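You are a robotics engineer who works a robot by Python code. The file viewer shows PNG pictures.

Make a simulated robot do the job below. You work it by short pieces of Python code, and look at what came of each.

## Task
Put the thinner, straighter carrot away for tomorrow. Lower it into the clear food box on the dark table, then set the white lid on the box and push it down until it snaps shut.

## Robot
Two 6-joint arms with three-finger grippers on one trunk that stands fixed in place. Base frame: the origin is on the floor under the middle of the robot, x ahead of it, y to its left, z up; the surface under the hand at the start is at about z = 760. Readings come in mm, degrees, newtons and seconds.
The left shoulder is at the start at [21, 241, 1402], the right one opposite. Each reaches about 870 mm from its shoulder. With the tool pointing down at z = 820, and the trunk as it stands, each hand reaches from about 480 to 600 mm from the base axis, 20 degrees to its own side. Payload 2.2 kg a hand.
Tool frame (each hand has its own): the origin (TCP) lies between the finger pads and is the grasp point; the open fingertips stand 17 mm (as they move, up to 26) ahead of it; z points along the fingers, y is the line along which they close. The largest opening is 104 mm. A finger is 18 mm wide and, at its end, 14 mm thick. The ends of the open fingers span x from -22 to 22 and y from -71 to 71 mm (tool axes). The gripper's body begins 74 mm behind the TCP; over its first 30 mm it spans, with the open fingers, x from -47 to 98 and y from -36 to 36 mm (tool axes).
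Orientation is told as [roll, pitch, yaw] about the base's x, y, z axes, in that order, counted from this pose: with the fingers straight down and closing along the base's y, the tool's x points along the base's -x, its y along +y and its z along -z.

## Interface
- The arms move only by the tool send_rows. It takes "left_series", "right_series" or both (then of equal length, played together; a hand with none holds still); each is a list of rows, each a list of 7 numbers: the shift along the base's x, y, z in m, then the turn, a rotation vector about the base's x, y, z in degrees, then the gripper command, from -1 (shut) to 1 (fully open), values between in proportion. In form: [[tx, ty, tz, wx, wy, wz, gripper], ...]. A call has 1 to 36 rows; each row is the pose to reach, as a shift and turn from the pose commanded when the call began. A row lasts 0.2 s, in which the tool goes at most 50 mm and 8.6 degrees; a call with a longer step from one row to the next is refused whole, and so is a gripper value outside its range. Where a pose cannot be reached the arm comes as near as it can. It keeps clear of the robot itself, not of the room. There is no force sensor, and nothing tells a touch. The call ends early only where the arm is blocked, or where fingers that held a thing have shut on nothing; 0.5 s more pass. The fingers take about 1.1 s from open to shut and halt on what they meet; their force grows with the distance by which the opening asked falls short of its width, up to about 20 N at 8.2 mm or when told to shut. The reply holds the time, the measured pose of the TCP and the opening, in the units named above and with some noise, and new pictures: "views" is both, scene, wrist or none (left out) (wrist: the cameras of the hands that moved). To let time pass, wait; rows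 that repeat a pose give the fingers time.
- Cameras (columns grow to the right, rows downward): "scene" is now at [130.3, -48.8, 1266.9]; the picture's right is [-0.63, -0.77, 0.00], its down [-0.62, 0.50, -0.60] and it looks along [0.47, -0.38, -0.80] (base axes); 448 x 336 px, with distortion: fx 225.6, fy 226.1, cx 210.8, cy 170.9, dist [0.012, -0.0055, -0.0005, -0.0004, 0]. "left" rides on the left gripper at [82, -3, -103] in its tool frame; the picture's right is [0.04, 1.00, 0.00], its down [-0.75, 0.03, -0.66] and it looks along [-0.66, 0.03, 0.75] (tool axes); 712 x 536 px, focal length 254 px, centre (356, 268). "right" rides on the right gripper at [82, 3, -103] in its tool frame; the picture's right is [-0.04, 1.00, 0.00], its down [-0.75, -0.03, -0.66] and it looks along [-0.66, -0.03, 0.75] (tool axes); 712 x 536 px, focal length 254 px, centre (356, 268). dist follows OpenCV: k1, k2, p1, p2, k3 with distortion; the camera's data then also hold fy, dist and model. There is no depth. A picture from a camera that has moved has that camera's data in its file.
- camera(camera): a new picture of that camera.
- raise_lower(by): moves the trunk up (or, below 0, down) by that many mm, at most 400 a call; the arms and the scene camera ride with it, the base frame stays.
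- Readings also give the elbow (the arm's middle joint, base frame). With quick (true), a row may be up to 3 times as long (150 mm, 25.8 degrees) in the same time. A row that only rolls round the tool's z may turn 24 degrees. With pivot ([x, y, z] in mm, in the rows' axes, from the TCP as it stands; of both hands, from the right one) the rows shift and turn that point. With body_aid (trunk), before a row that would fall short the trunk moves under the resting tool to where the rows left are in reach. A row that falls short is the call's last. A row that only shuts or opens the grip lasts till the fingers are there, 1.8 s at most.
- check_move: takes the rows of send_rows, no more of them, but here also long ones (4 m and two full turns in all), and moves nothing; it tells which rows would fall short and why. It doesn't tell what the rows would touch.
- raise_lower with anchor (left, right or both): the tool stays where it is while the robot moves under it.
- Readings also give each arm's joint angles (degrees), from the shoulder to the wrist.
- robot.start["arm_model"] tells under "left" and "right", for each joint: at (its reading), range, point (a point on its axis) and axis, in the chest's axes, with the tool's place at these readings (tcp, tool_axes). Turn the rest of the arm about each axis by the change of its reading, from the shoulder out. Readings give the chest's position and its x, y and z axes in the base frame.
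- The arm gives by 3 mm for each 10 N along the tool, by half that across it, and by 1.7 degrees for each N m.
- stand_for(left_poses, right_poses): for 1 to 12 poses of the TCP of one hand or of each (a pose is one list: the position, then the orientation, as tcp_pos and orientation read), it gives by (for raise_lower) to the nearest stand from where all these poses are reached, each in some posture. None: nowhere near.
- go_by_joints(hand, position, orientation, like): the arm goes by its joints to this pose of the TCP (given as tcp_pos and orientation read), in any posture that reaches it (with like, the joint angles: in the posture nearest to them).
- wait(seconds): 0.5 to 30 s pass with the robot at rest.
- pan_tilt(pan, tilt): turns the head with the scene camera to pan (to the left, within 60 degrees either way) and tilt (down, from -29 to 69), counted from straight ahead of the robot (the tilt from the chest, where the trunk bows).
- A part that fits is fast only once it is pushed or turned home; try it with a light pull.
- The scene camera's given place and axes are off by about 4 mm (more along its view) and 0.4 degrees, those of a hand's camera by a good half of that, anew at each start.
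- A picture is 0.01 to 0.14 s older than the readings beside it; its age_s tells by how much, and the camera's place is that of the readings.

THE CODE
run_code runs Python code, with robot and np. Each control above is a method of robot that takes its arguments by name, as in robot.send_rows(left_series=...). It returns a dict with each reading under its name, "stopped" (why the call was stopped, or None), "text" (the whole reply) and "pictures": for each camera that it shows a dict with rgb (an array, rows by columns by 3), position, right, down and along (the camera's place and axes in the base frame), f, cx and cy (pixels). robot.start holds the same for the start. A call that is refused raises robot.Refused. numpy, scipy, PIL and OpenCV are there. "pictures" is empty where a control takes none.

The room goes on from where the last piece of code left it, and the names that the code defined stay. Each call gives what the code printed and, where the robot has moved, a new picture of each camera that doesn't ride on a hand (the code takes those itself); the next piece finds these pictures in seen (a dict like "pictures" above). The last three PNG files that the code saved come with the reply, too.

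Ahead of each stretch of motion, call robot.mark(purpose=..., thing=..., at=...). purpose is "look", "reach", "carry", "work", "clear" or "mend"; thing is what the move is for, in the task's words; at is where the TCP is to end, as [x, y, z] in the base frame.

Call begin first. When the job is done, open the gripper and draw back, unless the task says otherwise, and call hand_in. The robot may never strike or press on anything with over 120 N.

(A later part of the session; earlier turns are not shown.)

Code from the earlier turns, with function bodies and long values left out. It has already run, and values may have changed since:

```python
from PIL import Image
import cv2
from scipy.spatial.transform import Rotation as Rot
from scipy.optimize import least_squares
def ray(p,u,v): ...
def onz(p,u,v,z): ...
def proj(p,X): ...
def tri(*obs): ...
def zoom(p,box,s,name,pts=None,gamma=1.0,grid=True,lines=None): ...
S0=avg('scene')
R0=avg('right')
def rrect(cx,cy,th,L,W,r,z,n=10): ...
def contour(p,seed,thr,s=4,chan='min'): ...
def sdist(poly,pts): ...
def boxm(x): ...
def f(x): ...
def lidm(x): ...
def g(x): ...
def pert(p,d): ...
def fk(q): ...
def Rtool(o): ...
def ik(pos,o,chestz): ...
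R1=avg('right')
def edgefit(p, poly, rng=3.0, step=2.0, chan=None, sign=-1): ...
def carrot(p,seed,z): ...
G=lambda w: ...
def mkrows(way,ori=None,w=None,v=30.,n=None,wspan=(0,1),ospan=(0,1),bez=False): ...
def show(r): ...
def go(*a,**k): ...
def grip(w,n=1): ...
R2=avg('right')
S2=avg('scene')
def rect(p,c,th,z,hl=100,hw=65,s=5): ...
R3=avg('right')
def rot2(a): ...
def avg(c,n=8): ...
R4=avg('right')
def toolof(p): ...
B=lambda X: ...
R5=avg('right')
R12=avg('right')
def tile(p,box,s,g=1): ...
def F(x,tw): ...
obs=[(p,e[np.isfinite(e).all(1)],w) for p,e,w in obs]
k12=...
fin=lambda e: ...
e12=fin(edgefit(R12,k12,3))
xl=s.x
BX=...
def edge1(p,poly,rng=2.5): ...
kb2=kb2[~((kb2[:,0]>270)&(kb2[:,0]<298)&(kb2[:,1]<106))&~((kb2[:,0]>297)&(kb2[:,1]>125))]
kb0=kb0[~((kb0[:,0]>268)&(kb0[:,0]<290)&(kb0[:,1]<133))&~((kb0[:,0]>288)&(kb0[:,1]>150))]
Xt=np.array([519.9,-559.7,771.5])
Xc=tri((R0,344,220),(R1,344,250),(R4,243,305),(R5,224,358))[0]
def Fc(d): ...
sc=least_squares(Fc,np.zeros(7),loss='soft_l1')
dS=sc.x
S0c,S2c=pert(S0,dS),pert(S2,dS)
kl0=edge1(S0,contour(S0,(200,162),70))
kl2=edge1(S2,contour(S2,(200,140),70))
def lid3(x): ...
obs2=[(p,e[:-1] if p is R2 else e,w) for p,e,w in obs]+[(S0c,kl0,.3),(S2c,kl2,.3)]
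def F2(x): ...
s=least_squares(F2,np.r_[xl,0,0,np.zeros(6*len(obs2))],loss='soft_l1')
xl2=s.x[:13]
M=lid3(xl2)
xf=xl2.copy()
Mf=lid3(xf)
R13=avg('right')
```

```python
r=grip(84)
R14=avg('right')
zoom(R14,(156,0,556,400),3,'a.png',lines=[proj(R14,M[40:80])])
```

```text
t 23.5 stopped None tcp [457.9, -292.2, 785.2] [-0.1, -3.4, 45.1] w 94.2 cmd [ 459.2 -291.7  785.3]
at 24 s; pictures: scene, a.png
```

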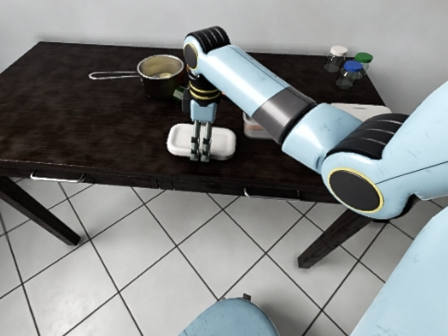

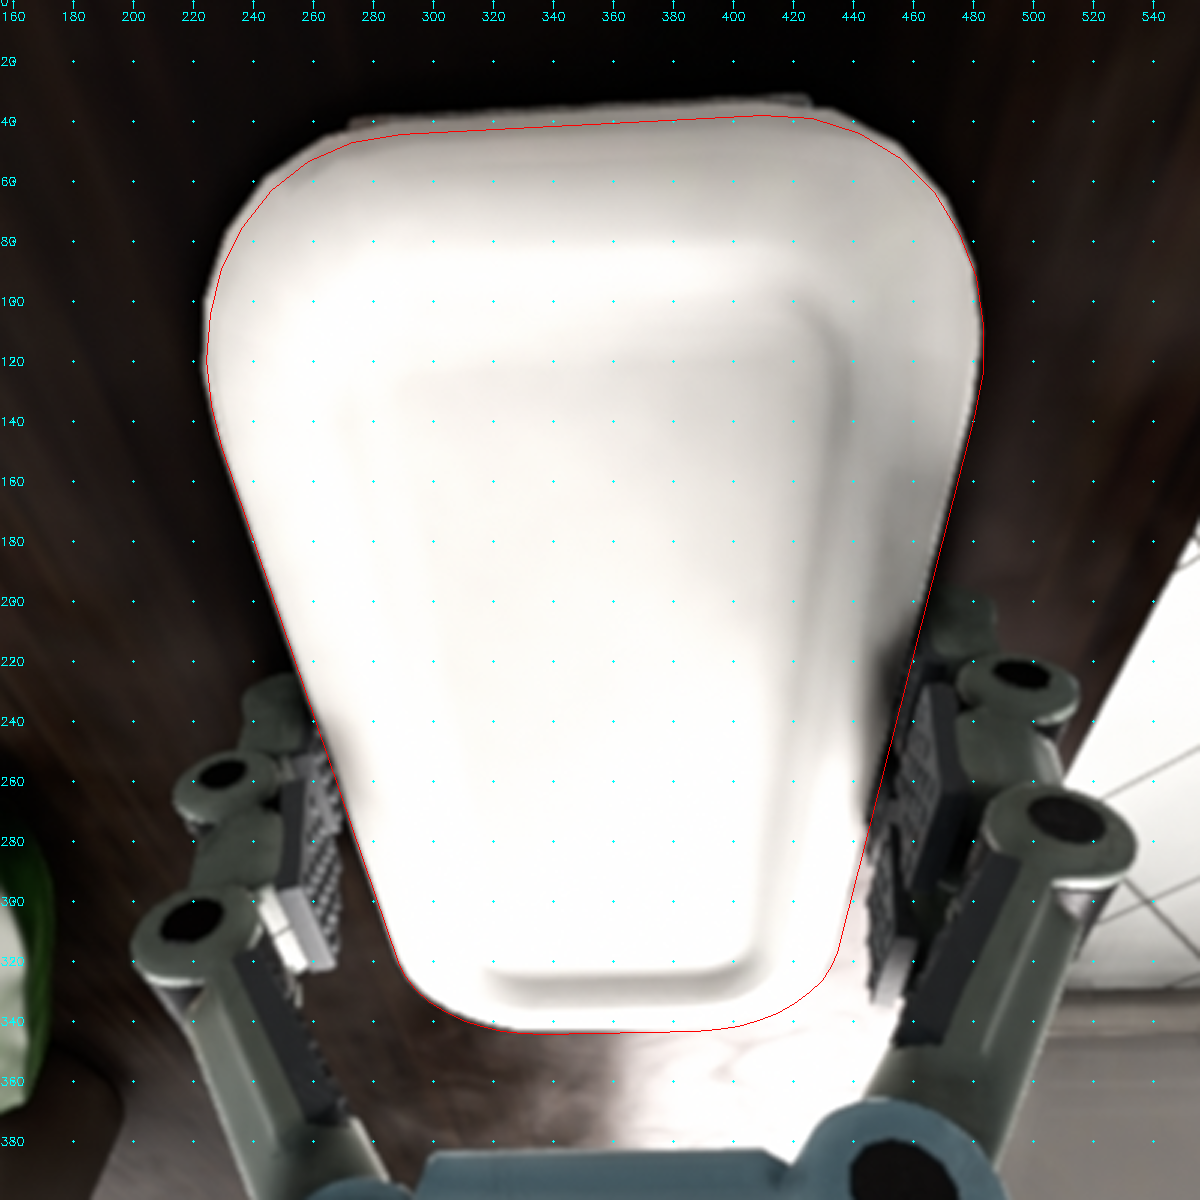

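```python
robot.mark(purpose='carry',thing='the white lid',at=[381,-468,835])
r=go([[459.2,-291.7,850],[455,-301,868]],[0,0,45.0],n=5,bez=True,ospan=(.15,1))
R15=avg('right');S15=avg('scene');print(toolof(R15)[0])
zoom(R15,(156,0,556,400),3,'a.png')
zoom(S15,(145,75,275,175),9,'b.png',gamma=.7)
```

```text
t 25.0 stopped None tcp [454.0, -300.7, 867.1] [-0.1, 0.0, 45.1] w 89.5 cmd [ 455. -301.  868.]
[ 454.53 -299.94  867.91]
at 25 s; pictures: scene, a.png, b.png
```

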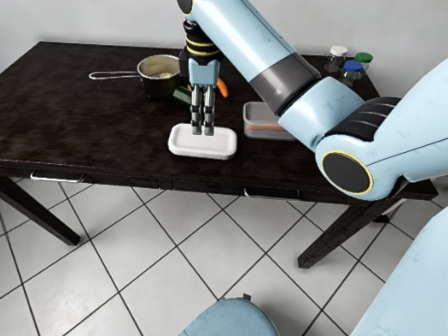

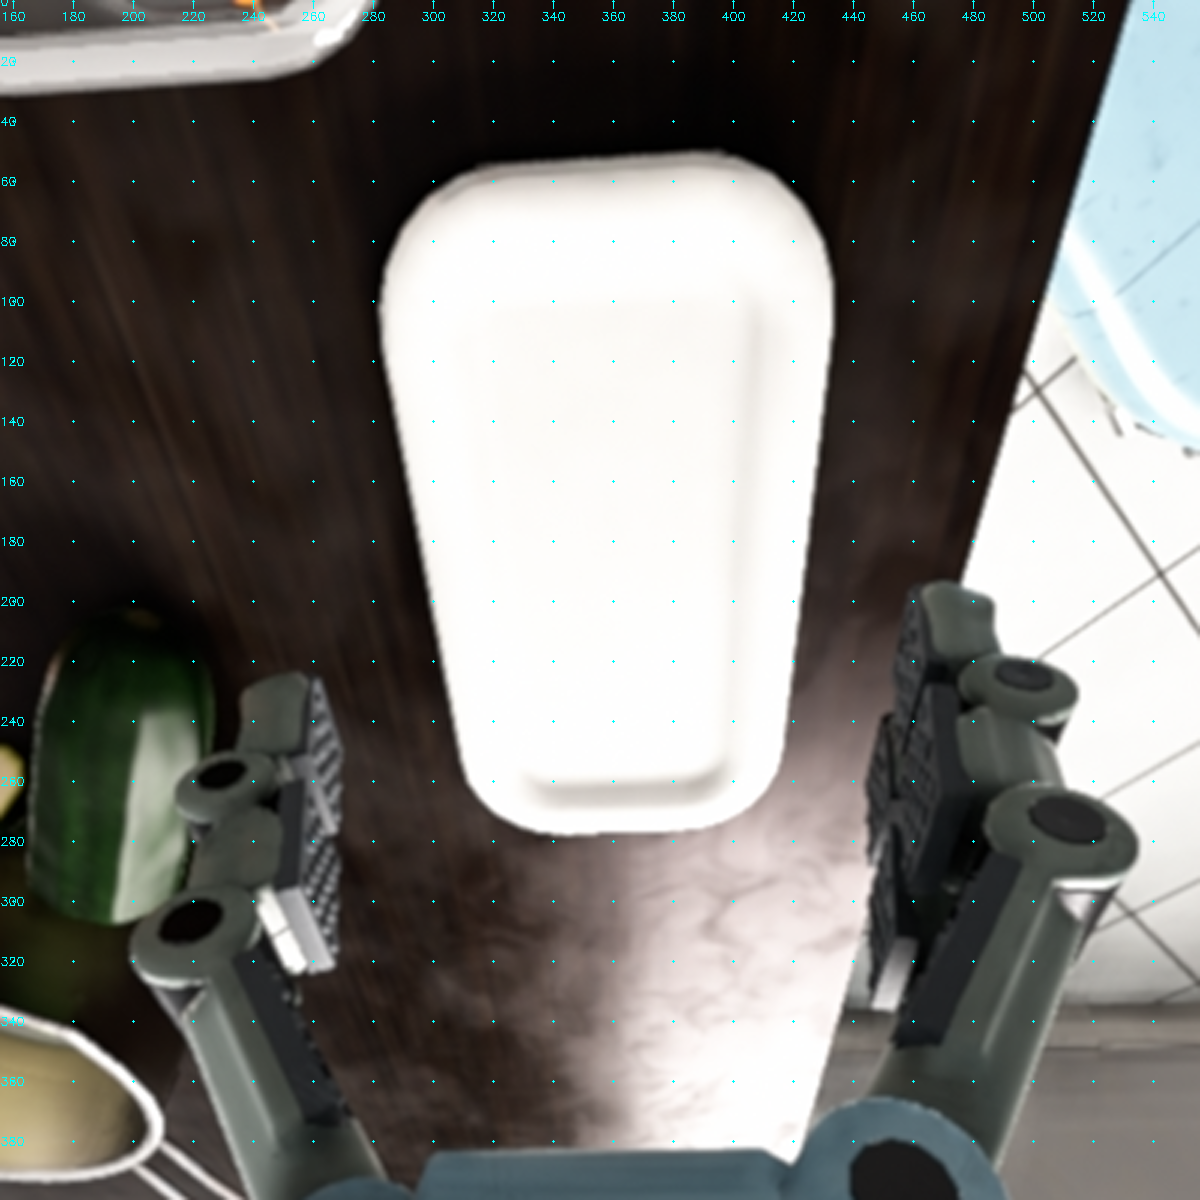

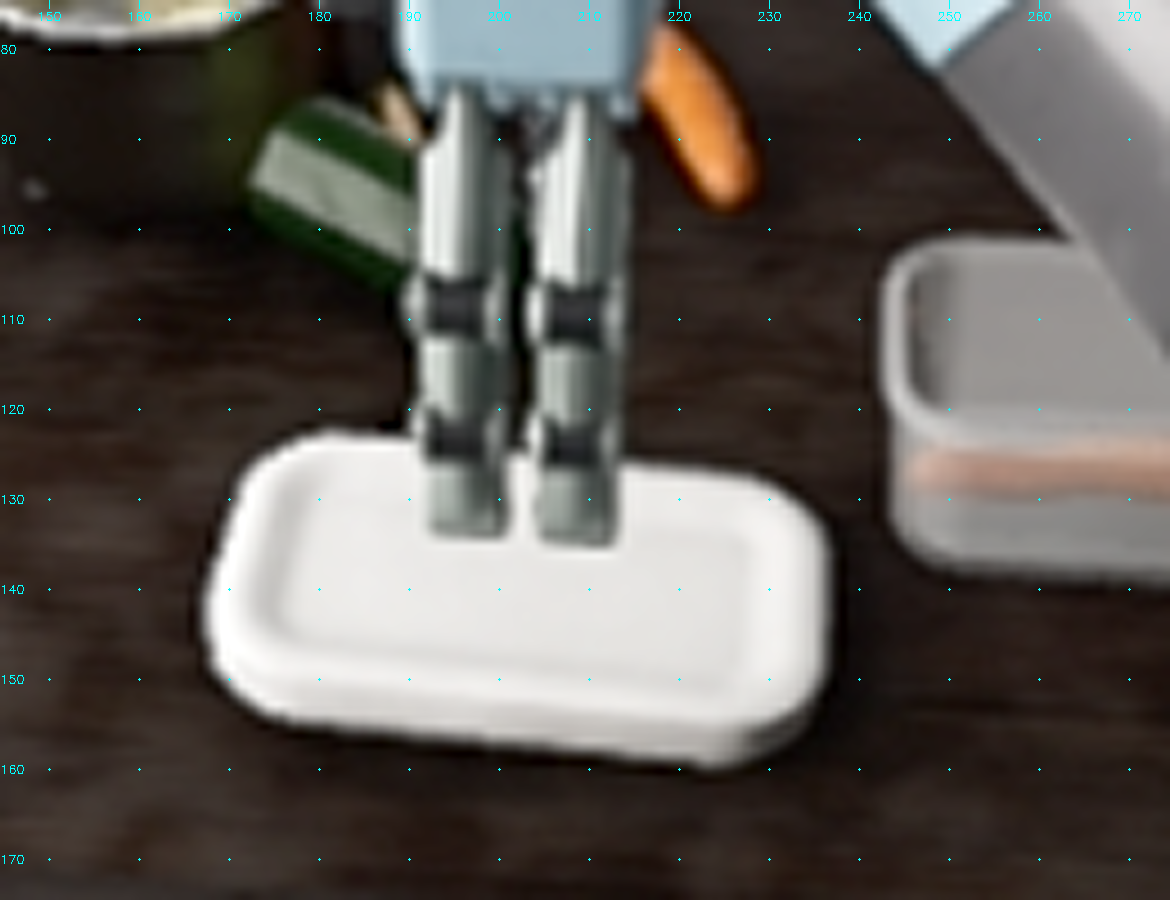

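```python
def tile(p,box,s,g=1,**k):
    zoom(p,box,s,'/tmp/t.bmp',gamma=g,**k);return np.array(Image.open('/tmp/t.bmp'))
Image.fromarray(np.hstack([tile(p,(205,215,280,335),8,.6) for p in (R13,R14,R15)])).save('a.png')
Image.fromarray(np.hstack([tile(p,(440,185,515,335),8,.6) for p in (R13,R14,R15)])).save('b.png')
k15=np.array([[316,54],[396,50],[412,57],[425,68],[432,85],[434,103],[417,252],[413,264],[404,272],[388,277],[343,278],[327,275],[316,268],[310,257],[282,110],[284,88],[292,72],[304,60]],float)
e15=fin(edgefit(R15,k15,3))
S15c=pert(S15,dS);kl15=edge1(S15,np.array([[180,122.3],[228,127.3],[234,130.5],[237,137],[236.3,149],[233,155],[224,160],[176,155],[170,152],[167,143],[171,128],[175,124]],float));kl15=kl15[~((kl15[:,0]>188)&(kl15[:,0]<216)&(kl15[:,1]<135))]
def fitpose(ob,x0,shape):
    f=lambda x:np.concatenate([w*sdist(proj(p,lid3(np.r_[x,shape])),e) for p,e,w in ob])
    s=least_squares(f,x0,loss='soft_l1',f_scale=.4);return s.x,np.std(s.fun)
print(fitpose([(R12,e12,1),(S2c,kl2,.6)],xl2[:6],xl2[6:]))
print(fitpose([(R15,e15,1),(S15c,kl15,.6)],xl2[:6],xl2[6:]))
print(fitpose([(R15,e15,1)],xl2[:6],xl2[6:]))
L15=avg('left');Image.fromarray(L15['rgb']).save('c.png')
```

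```text
(array([ 458.65, -290.1 ,  765.89,   45.08,   -3.71,    0.21]), np.float64(0.2713598454251523))
(array([ 456.6 , -293.17,  764.86,   45.5 ,   -3.98,    0.38]), np.float64(0.27345864467197123))
(array([ 456.6 , -293.18,  764.87,   45.5 ,   -3.99,    0.32]), np.float64(0.17185783128650542))
at 25 s; pictures: a.png, b.png, c.png
```

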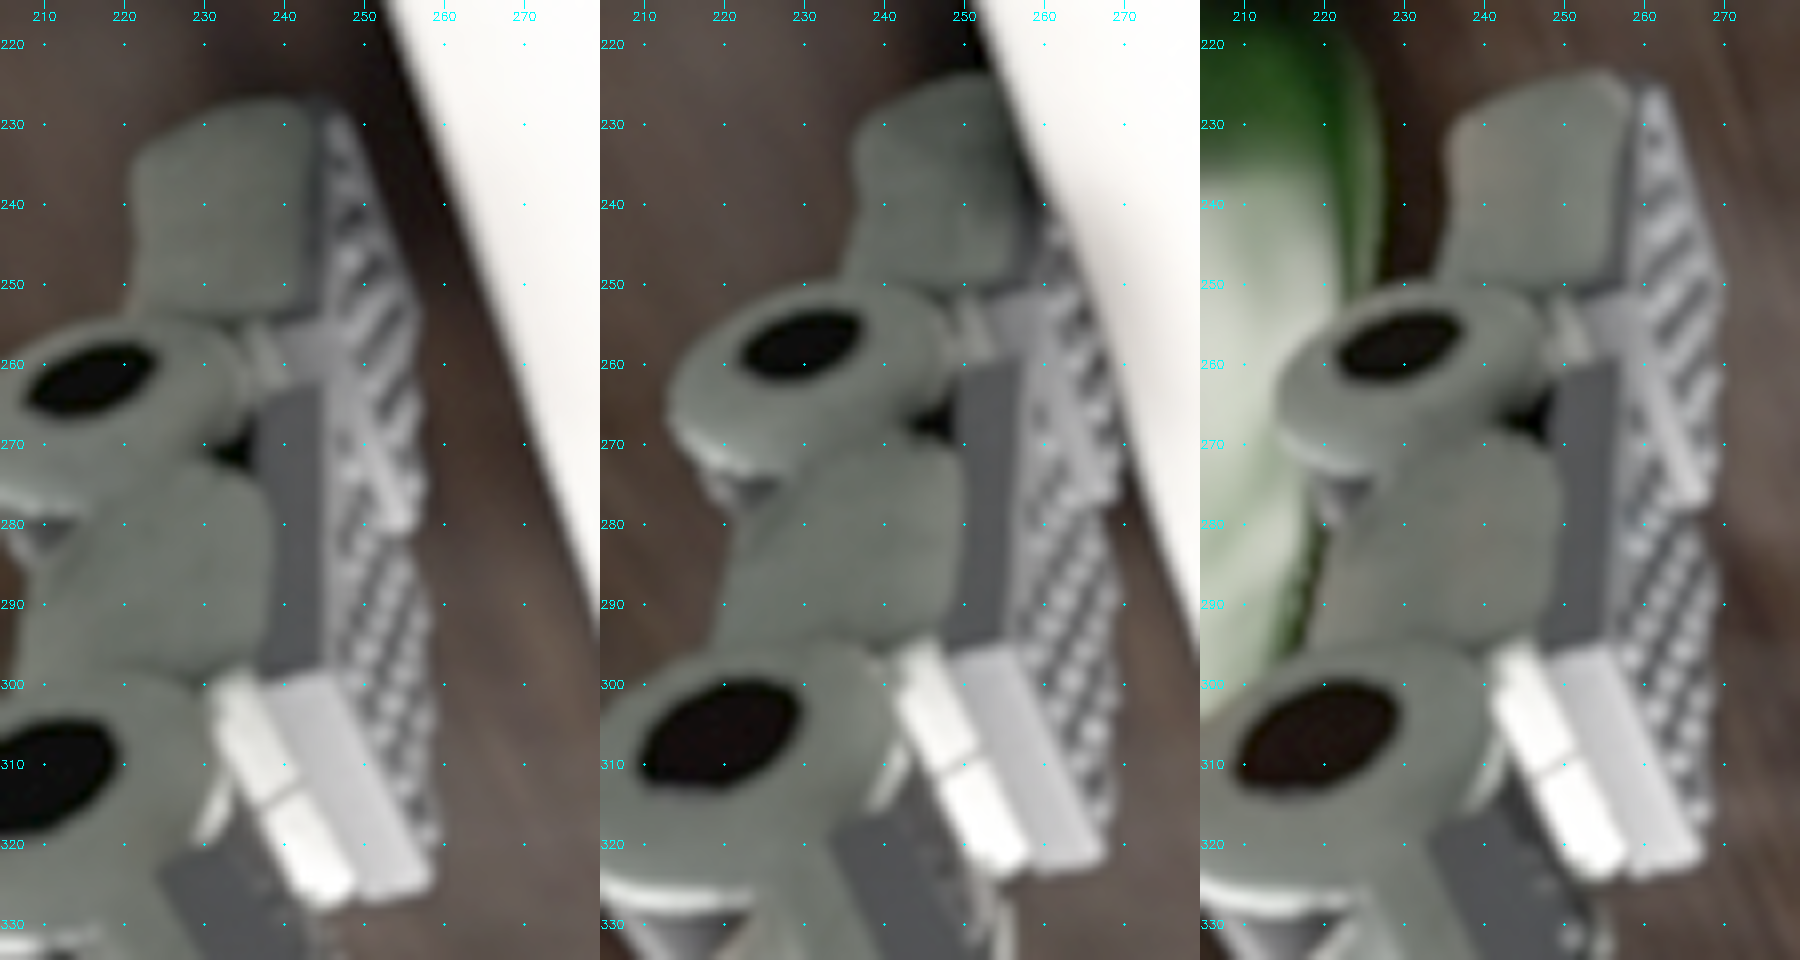

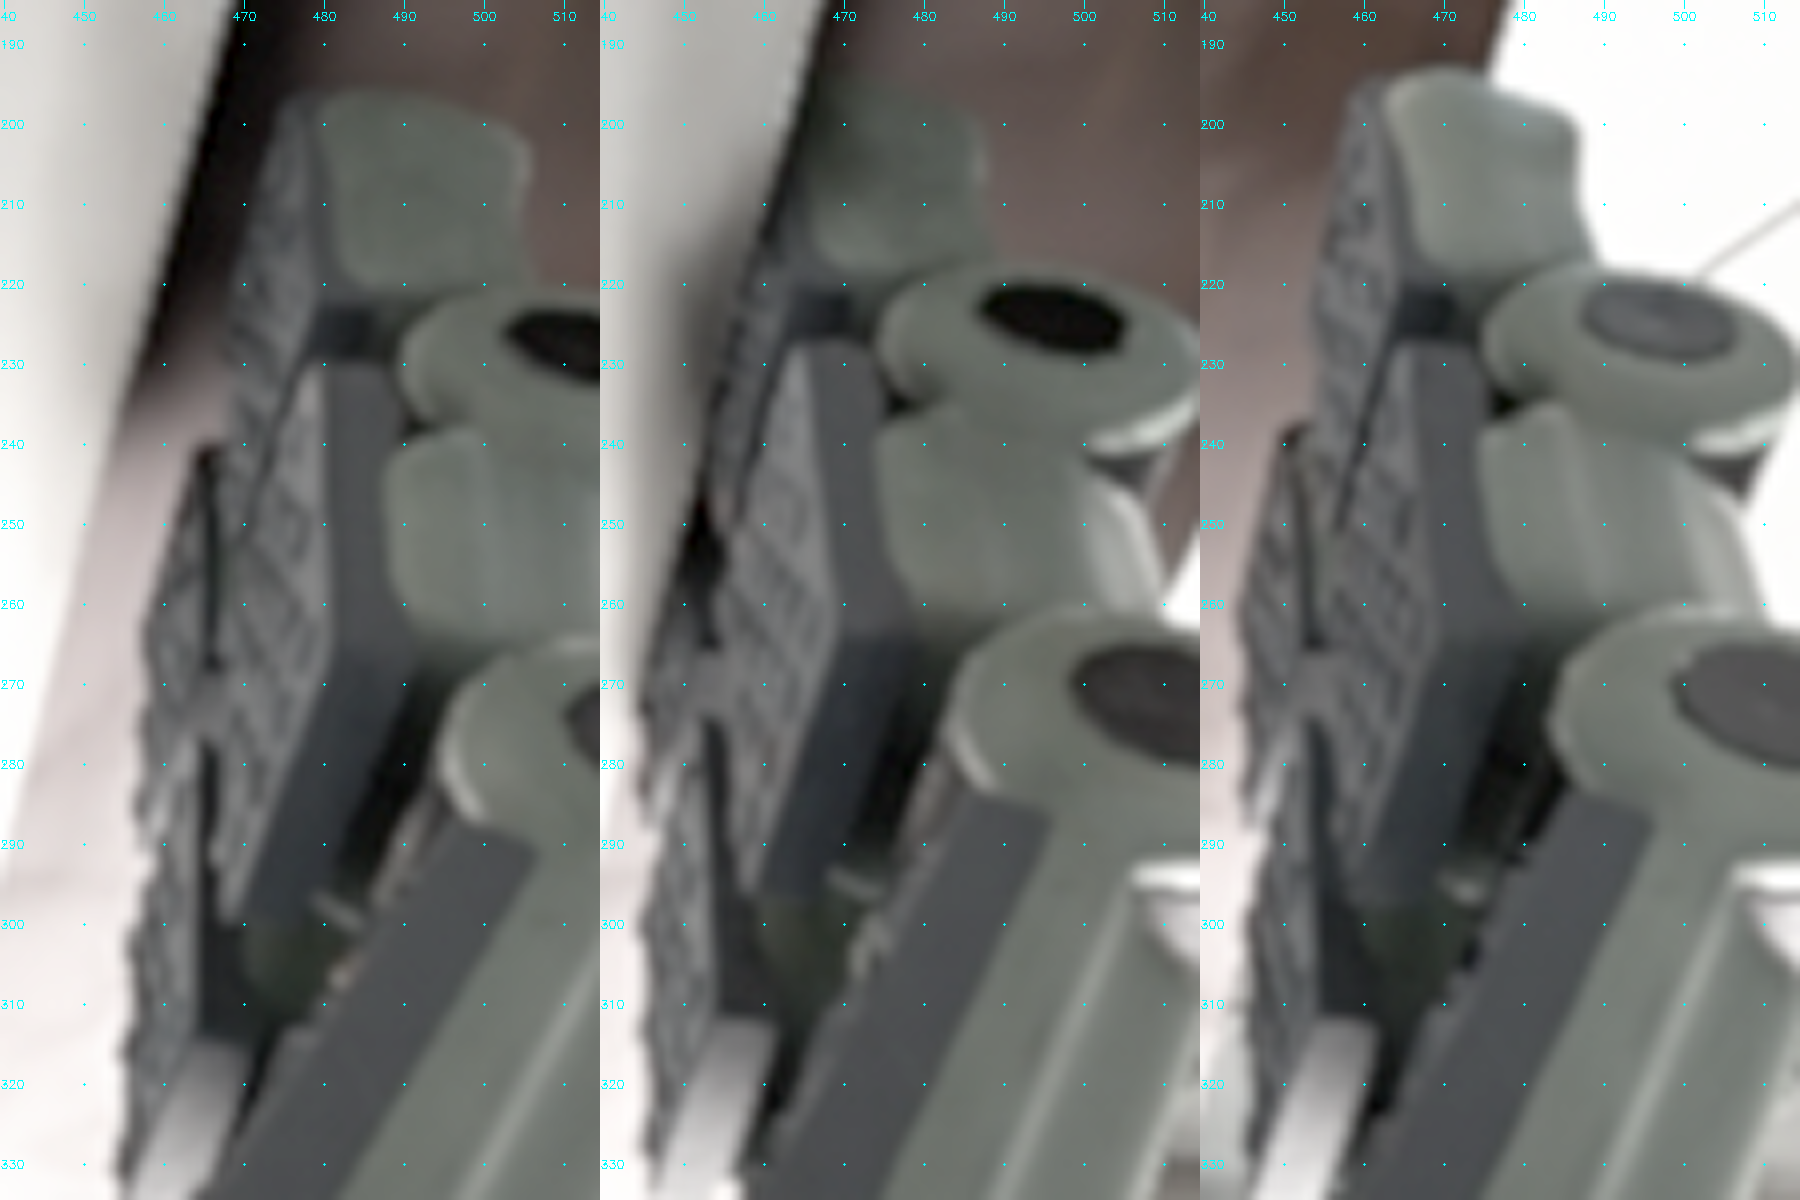

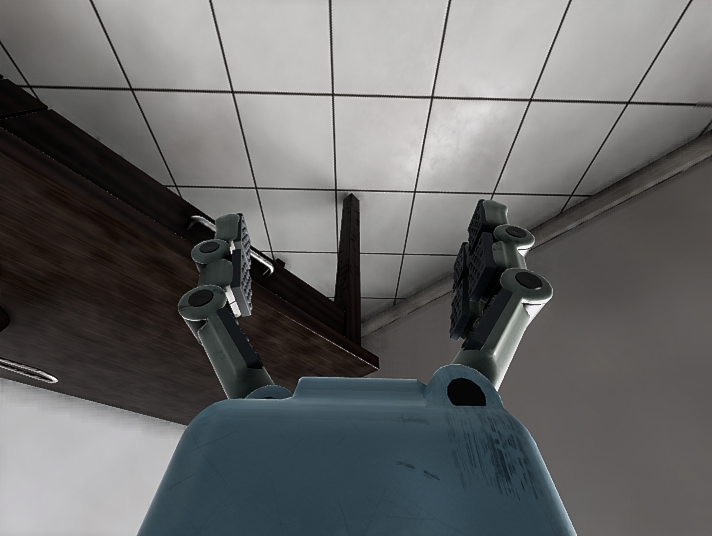

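```python
print(r['text'])
r=robot.wait(seconds=0.5);show(r)
R16=avg('right')
def shift(a,b,box):
    u0,v0,u1,v1=box
    A=cv2.cvtColor(a['rgb'][v0:v1,u0:u1],cv2.COLOR_RGB2GRAY).astype(np.float32);Bm=cv2.cvtColor(b['rgb'][v0-8:v1+8,u0-20:u1+20],cv2.COLOR_RGB2GRAY).astype(np.float32)
    up=lambda x:cv2.resize(x,None,fx=8,fy=8,interpolation=cv2.INTER_CUBIC)
    m=cv2.matchTemplate(up(Bm),up(A),cv2.TM_CCOEFF_NORMED);_,s,_,l=cv2.minMaxLoc(m);return l[0]/8-20,l[1]/8-8,round(s,2)
for n,p in [('13',R13),('14',R14),('16',R16)]:
    print(n,[shift(R15,p,b) for b in [(218,251,242,266),(484,219,508,233),(205,297,235,318),(495,262,528,284),(238,228,256,252)]])
```

```text
t: 25.0
left_tcp_pos: [501.6, 240.7, 910.4]
left_orientation: [0.0, 0.0, 0.0]
left_grip_width: 104.0
left_joint angles: [26.7, 0.0, 0.0, 89.3, 0.0, -114.9, 0.0]
left_elbow: [198.6, 240.9, 1017.6]
right_tcp_pos: [454.0, -300.7, 867.1]
right_orientation: [-0.1, 0.0, 45.1]
right_grip_width: 89.5
right_joint angles: [17.0, 9.8, 0.0, 94.7, 10.0, -110.5, -44.2]
right_elbow: [145.9, -300.8, 995.9]
right joints allow a turn about the tool's z of: [210.0, -120.0]
trunk travel left (down, up): [-504.0, 237.0]
chest position: [4.8, 0.2, 1313.1]
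chest axes: [[0.9998, 0.0, -0.0187], [0.0, 1.0, 0.0], [0.0187, 0.0, 0.9998]]
head pan, tilt: [-39.3, 52.9]
t 25.5 stopped None tcp [455.0, -300.0, 866.7] [-0.1, 0.0, 45.1] w 84.0 cmd [ 455. -301.  868.]
13 [(-12.875, 4.375, 0.7), (15.0, 3.125, 0.45), (-9.75, 5.375, 0.72), (12.375, 4.375, 0.99), (-15.0, 4.125, 0.59)]
14 [(0.75, 0.0, 0.73), (-1.0, -0.75, 0.49), (0.75, 0.0, 0.74), (-0.5, -0.25, 0.99), (-18.125, 6.625, 0.48)]
16 [(11.75, -2.875, 0.61), (-13.375, -2.5, 0.98), (7.375, -3.375, 0.78), (-10.25, -3.25, 0.99), (11.5, -2.375, 0.92)]
at 25 s; pictures: scene
```

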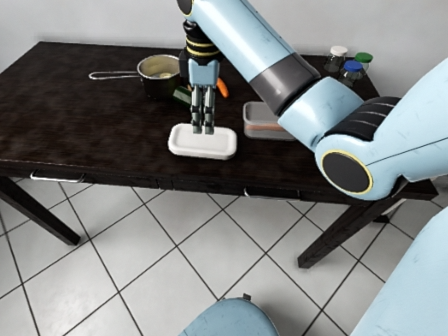

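```python
robot.mark(purpose='mend',thing='the white lid',at=[457,-295,782])
r=go([[457.3,-294.6,825],[457.3,-294.6,781.5]],[0,-3.85,45.4],w=104,n=7,ospan=(0,.7),wspan=(0,.15))
R17=avg('right');print(toolof(R17)[0])
zoom(R17,(156,0,556,400),3,'b.png')
r=grip(0,n=2)
R18=avg('right');S18=avg('scene')
zoom(R18,(156,0,556,400),3,'a.png')
print([shift(R15,R18,b) for b in [(218,251,242,266),(484,219,508,233),(205,297,235,318),(495,262,528,284)]])
```

```text
t 27.2 stopped None tcp [458.0, -293.5, 780.2] [-0.1, -3.7, 45.4] w 104.0 cmd [ 457.3 -294.6  781.5]
[ 456.55 -293.56  781.37]
t 28.4 stopped None tcp [456.8, -294.0, 781.5] [0.0, -3.6, 45.5] w 96.2 cmd [ 457.3 -294.6  781.5]
[(-1.375, 0.375, 0.73), (2.0, -0.375, 0.54), (-1.125, 0.875, 0.73), (1.25, 0.25, 0.98)]
at 28 s; pictures: scene, b.png, a.png
```

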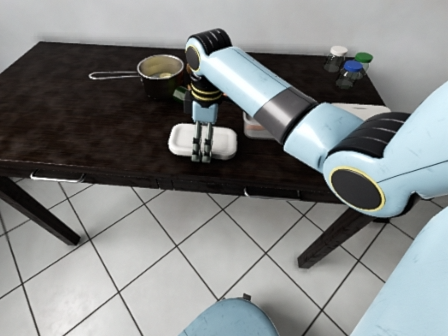

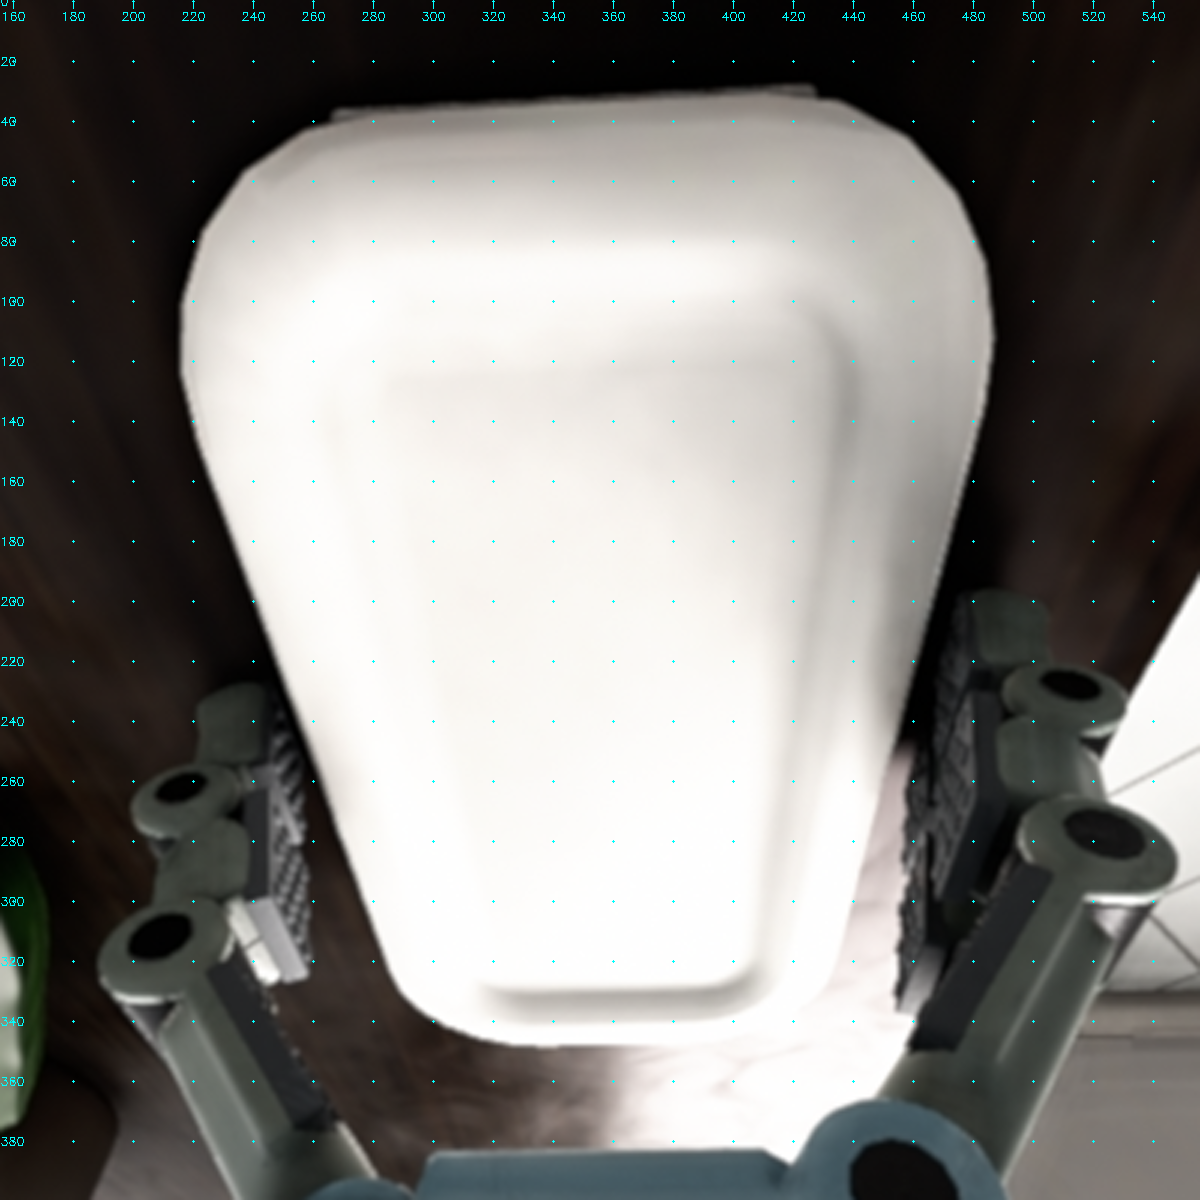

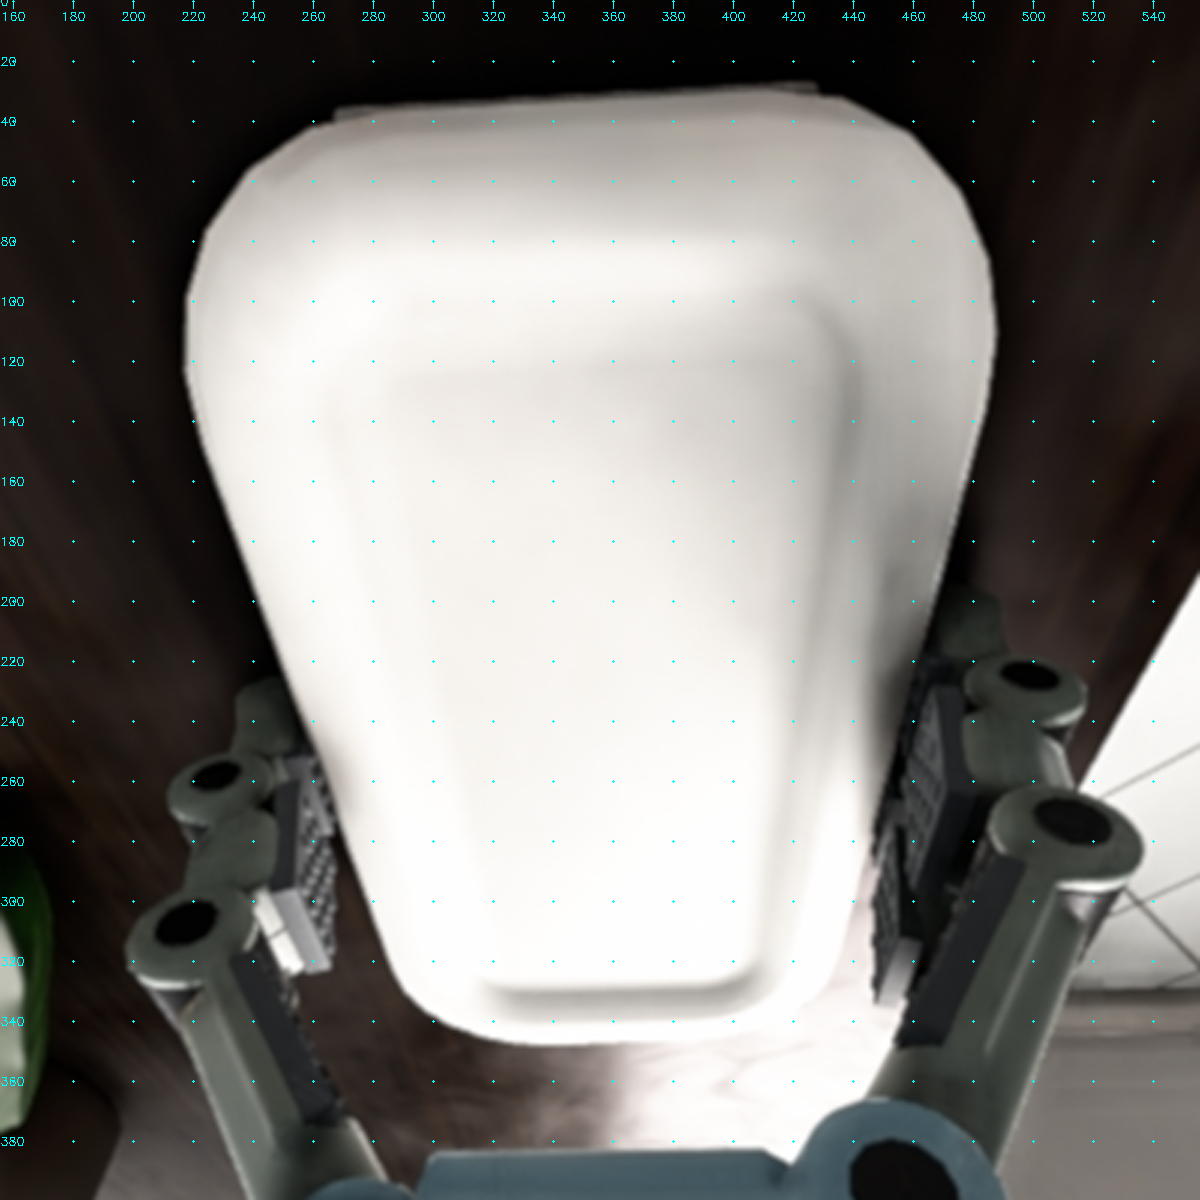

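```python
robot.mark(purpose='carry',thing='the white lid',at=[381,-468,830])
r=go([[457.3,-294.6,791.5]],n=4)
R19=avg('right');S19=avg('scene')
zoom(R19,(156,0,556,400),3,'a.png')
zoom(S19,(145,75,275,175),9,'b.png',gamma=.7)
print([shift(R18,R19,b) for b in [(225,30,290,90),(420,20,480,80),(305,315,350,350)]])
```

```text
t 29.5 stopped None tcp [456.3, -295.0, 790.6] [0.0, -3.7, 45.6] w 96.2 cmd [ 457.3 -294.6  791.5]
[(0.125, -0.125, 1.0), (0.0, 0.0, 1.0), (0.0, 0.0, 1.0)]
at 30 s; pictures: scene, a.png, b.png
```

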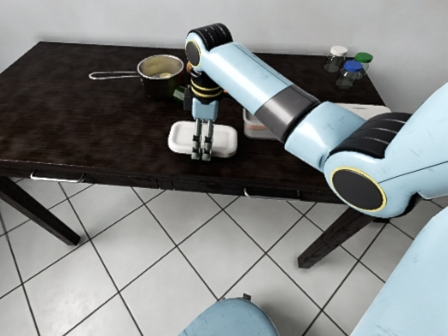

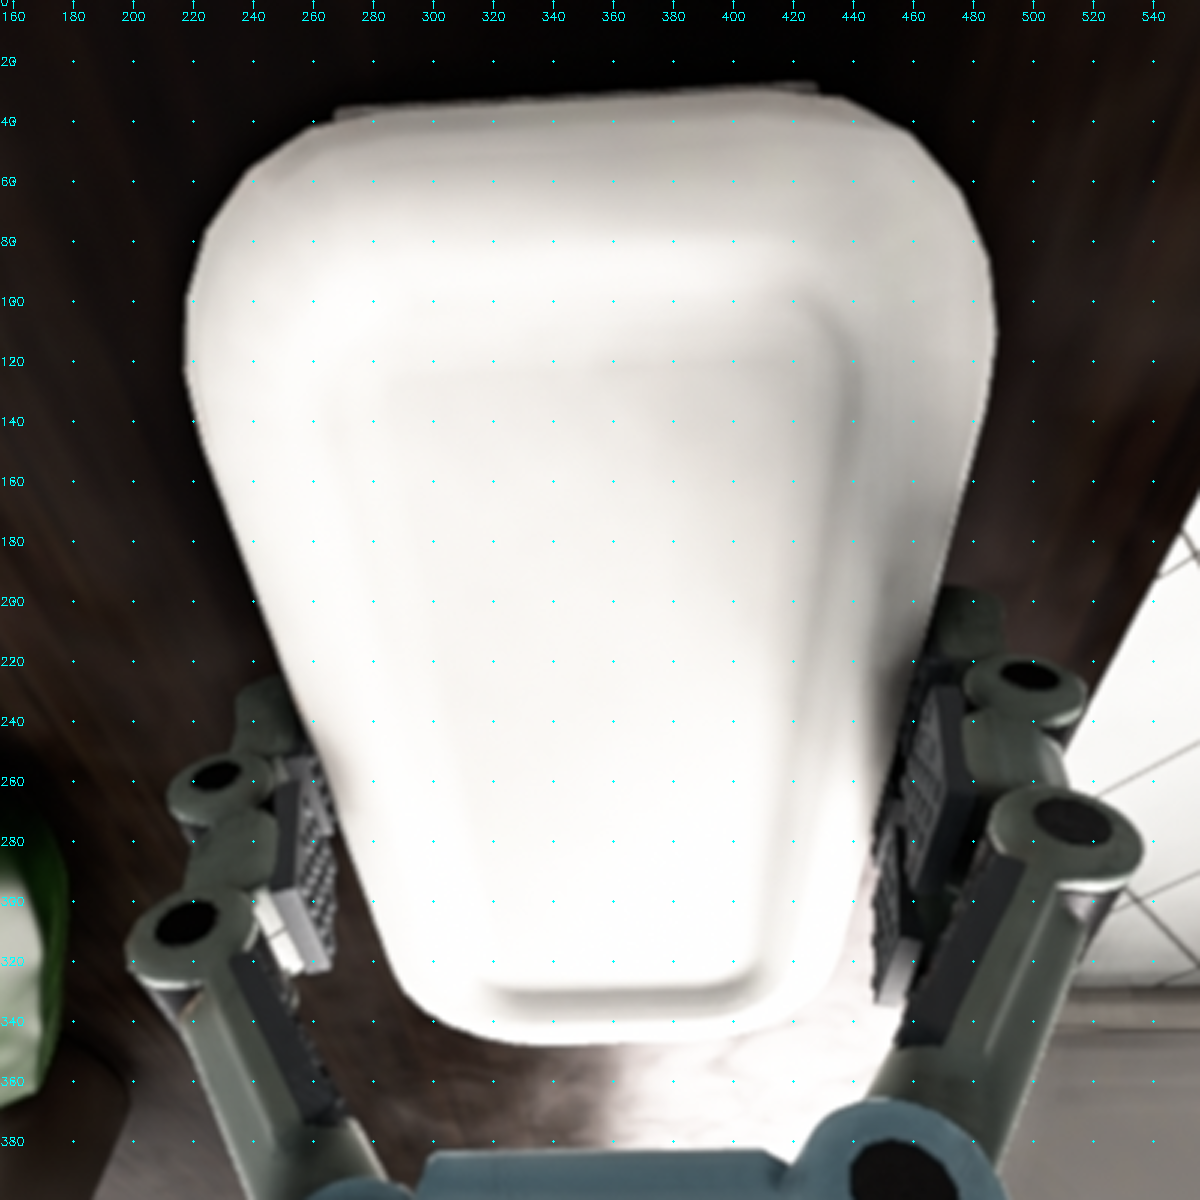

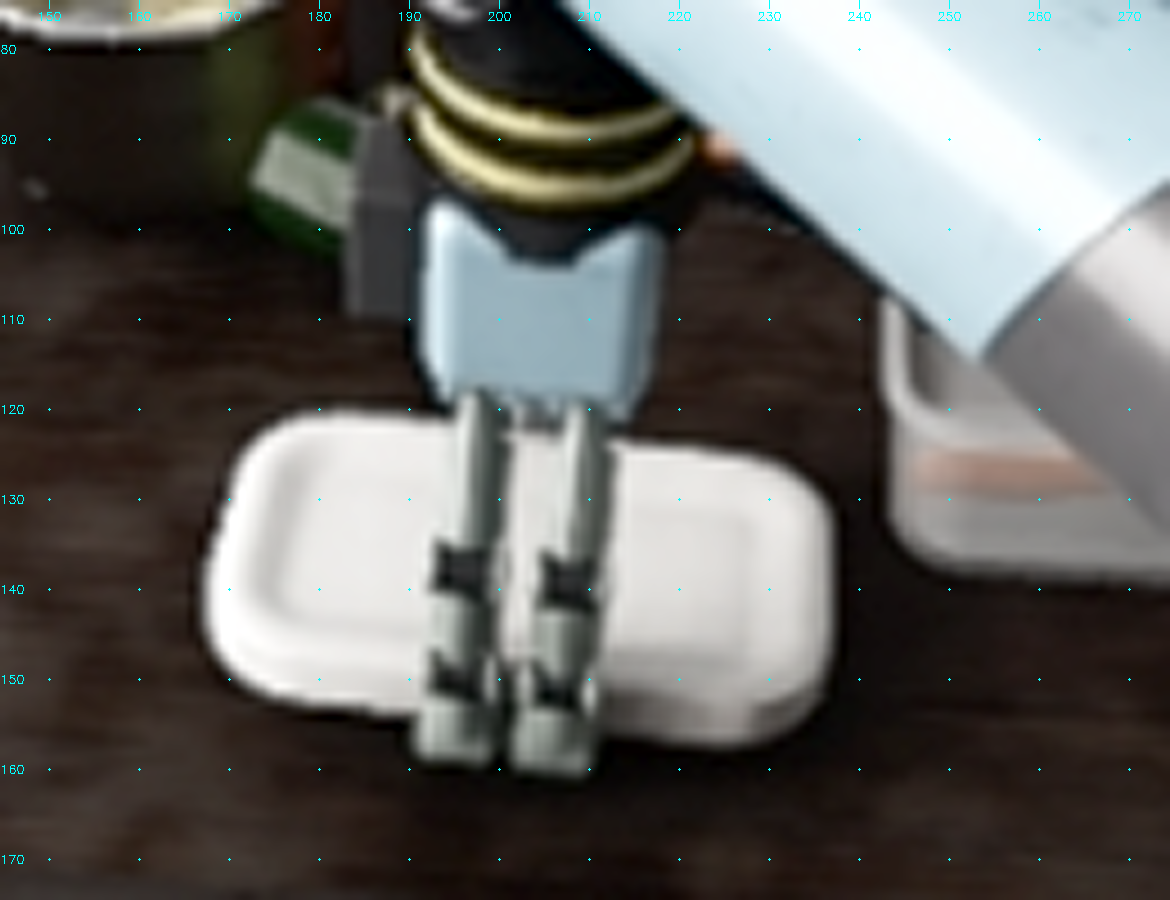

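```python
r=go([[457.3,-294.6,860],[450,-312,870]],[0,0,45.3],n=7,bez=True,ospan=(.15,1))
R20=avg('right');S20=avg('scene');print(toolof(R20)[0])
zoom(R20,(56,0,556,400),3,'a.png')
zoom(S20,(145,75,275,175),9,'b.png',gamma=.7)
print([shift(R18,R20,b) for b in [(225,50,290,90),(420,20,480,80),(305,315,350,350)]])
```

```text
t 31.4 stopped None tcp [449.2, -311.6, 869.8] [-0.1, -0.1, 45.5] w 96.2 cmd [ 450. -312.  870.]
[ 449.62 -312.25  869.95]
[(-4.25, 8.0, 0.92), (-0.25, -0.125, 1.0), (0.125, 0.0, 0.99)]
at 31 s; pictures: scene, a.png, b.png
```

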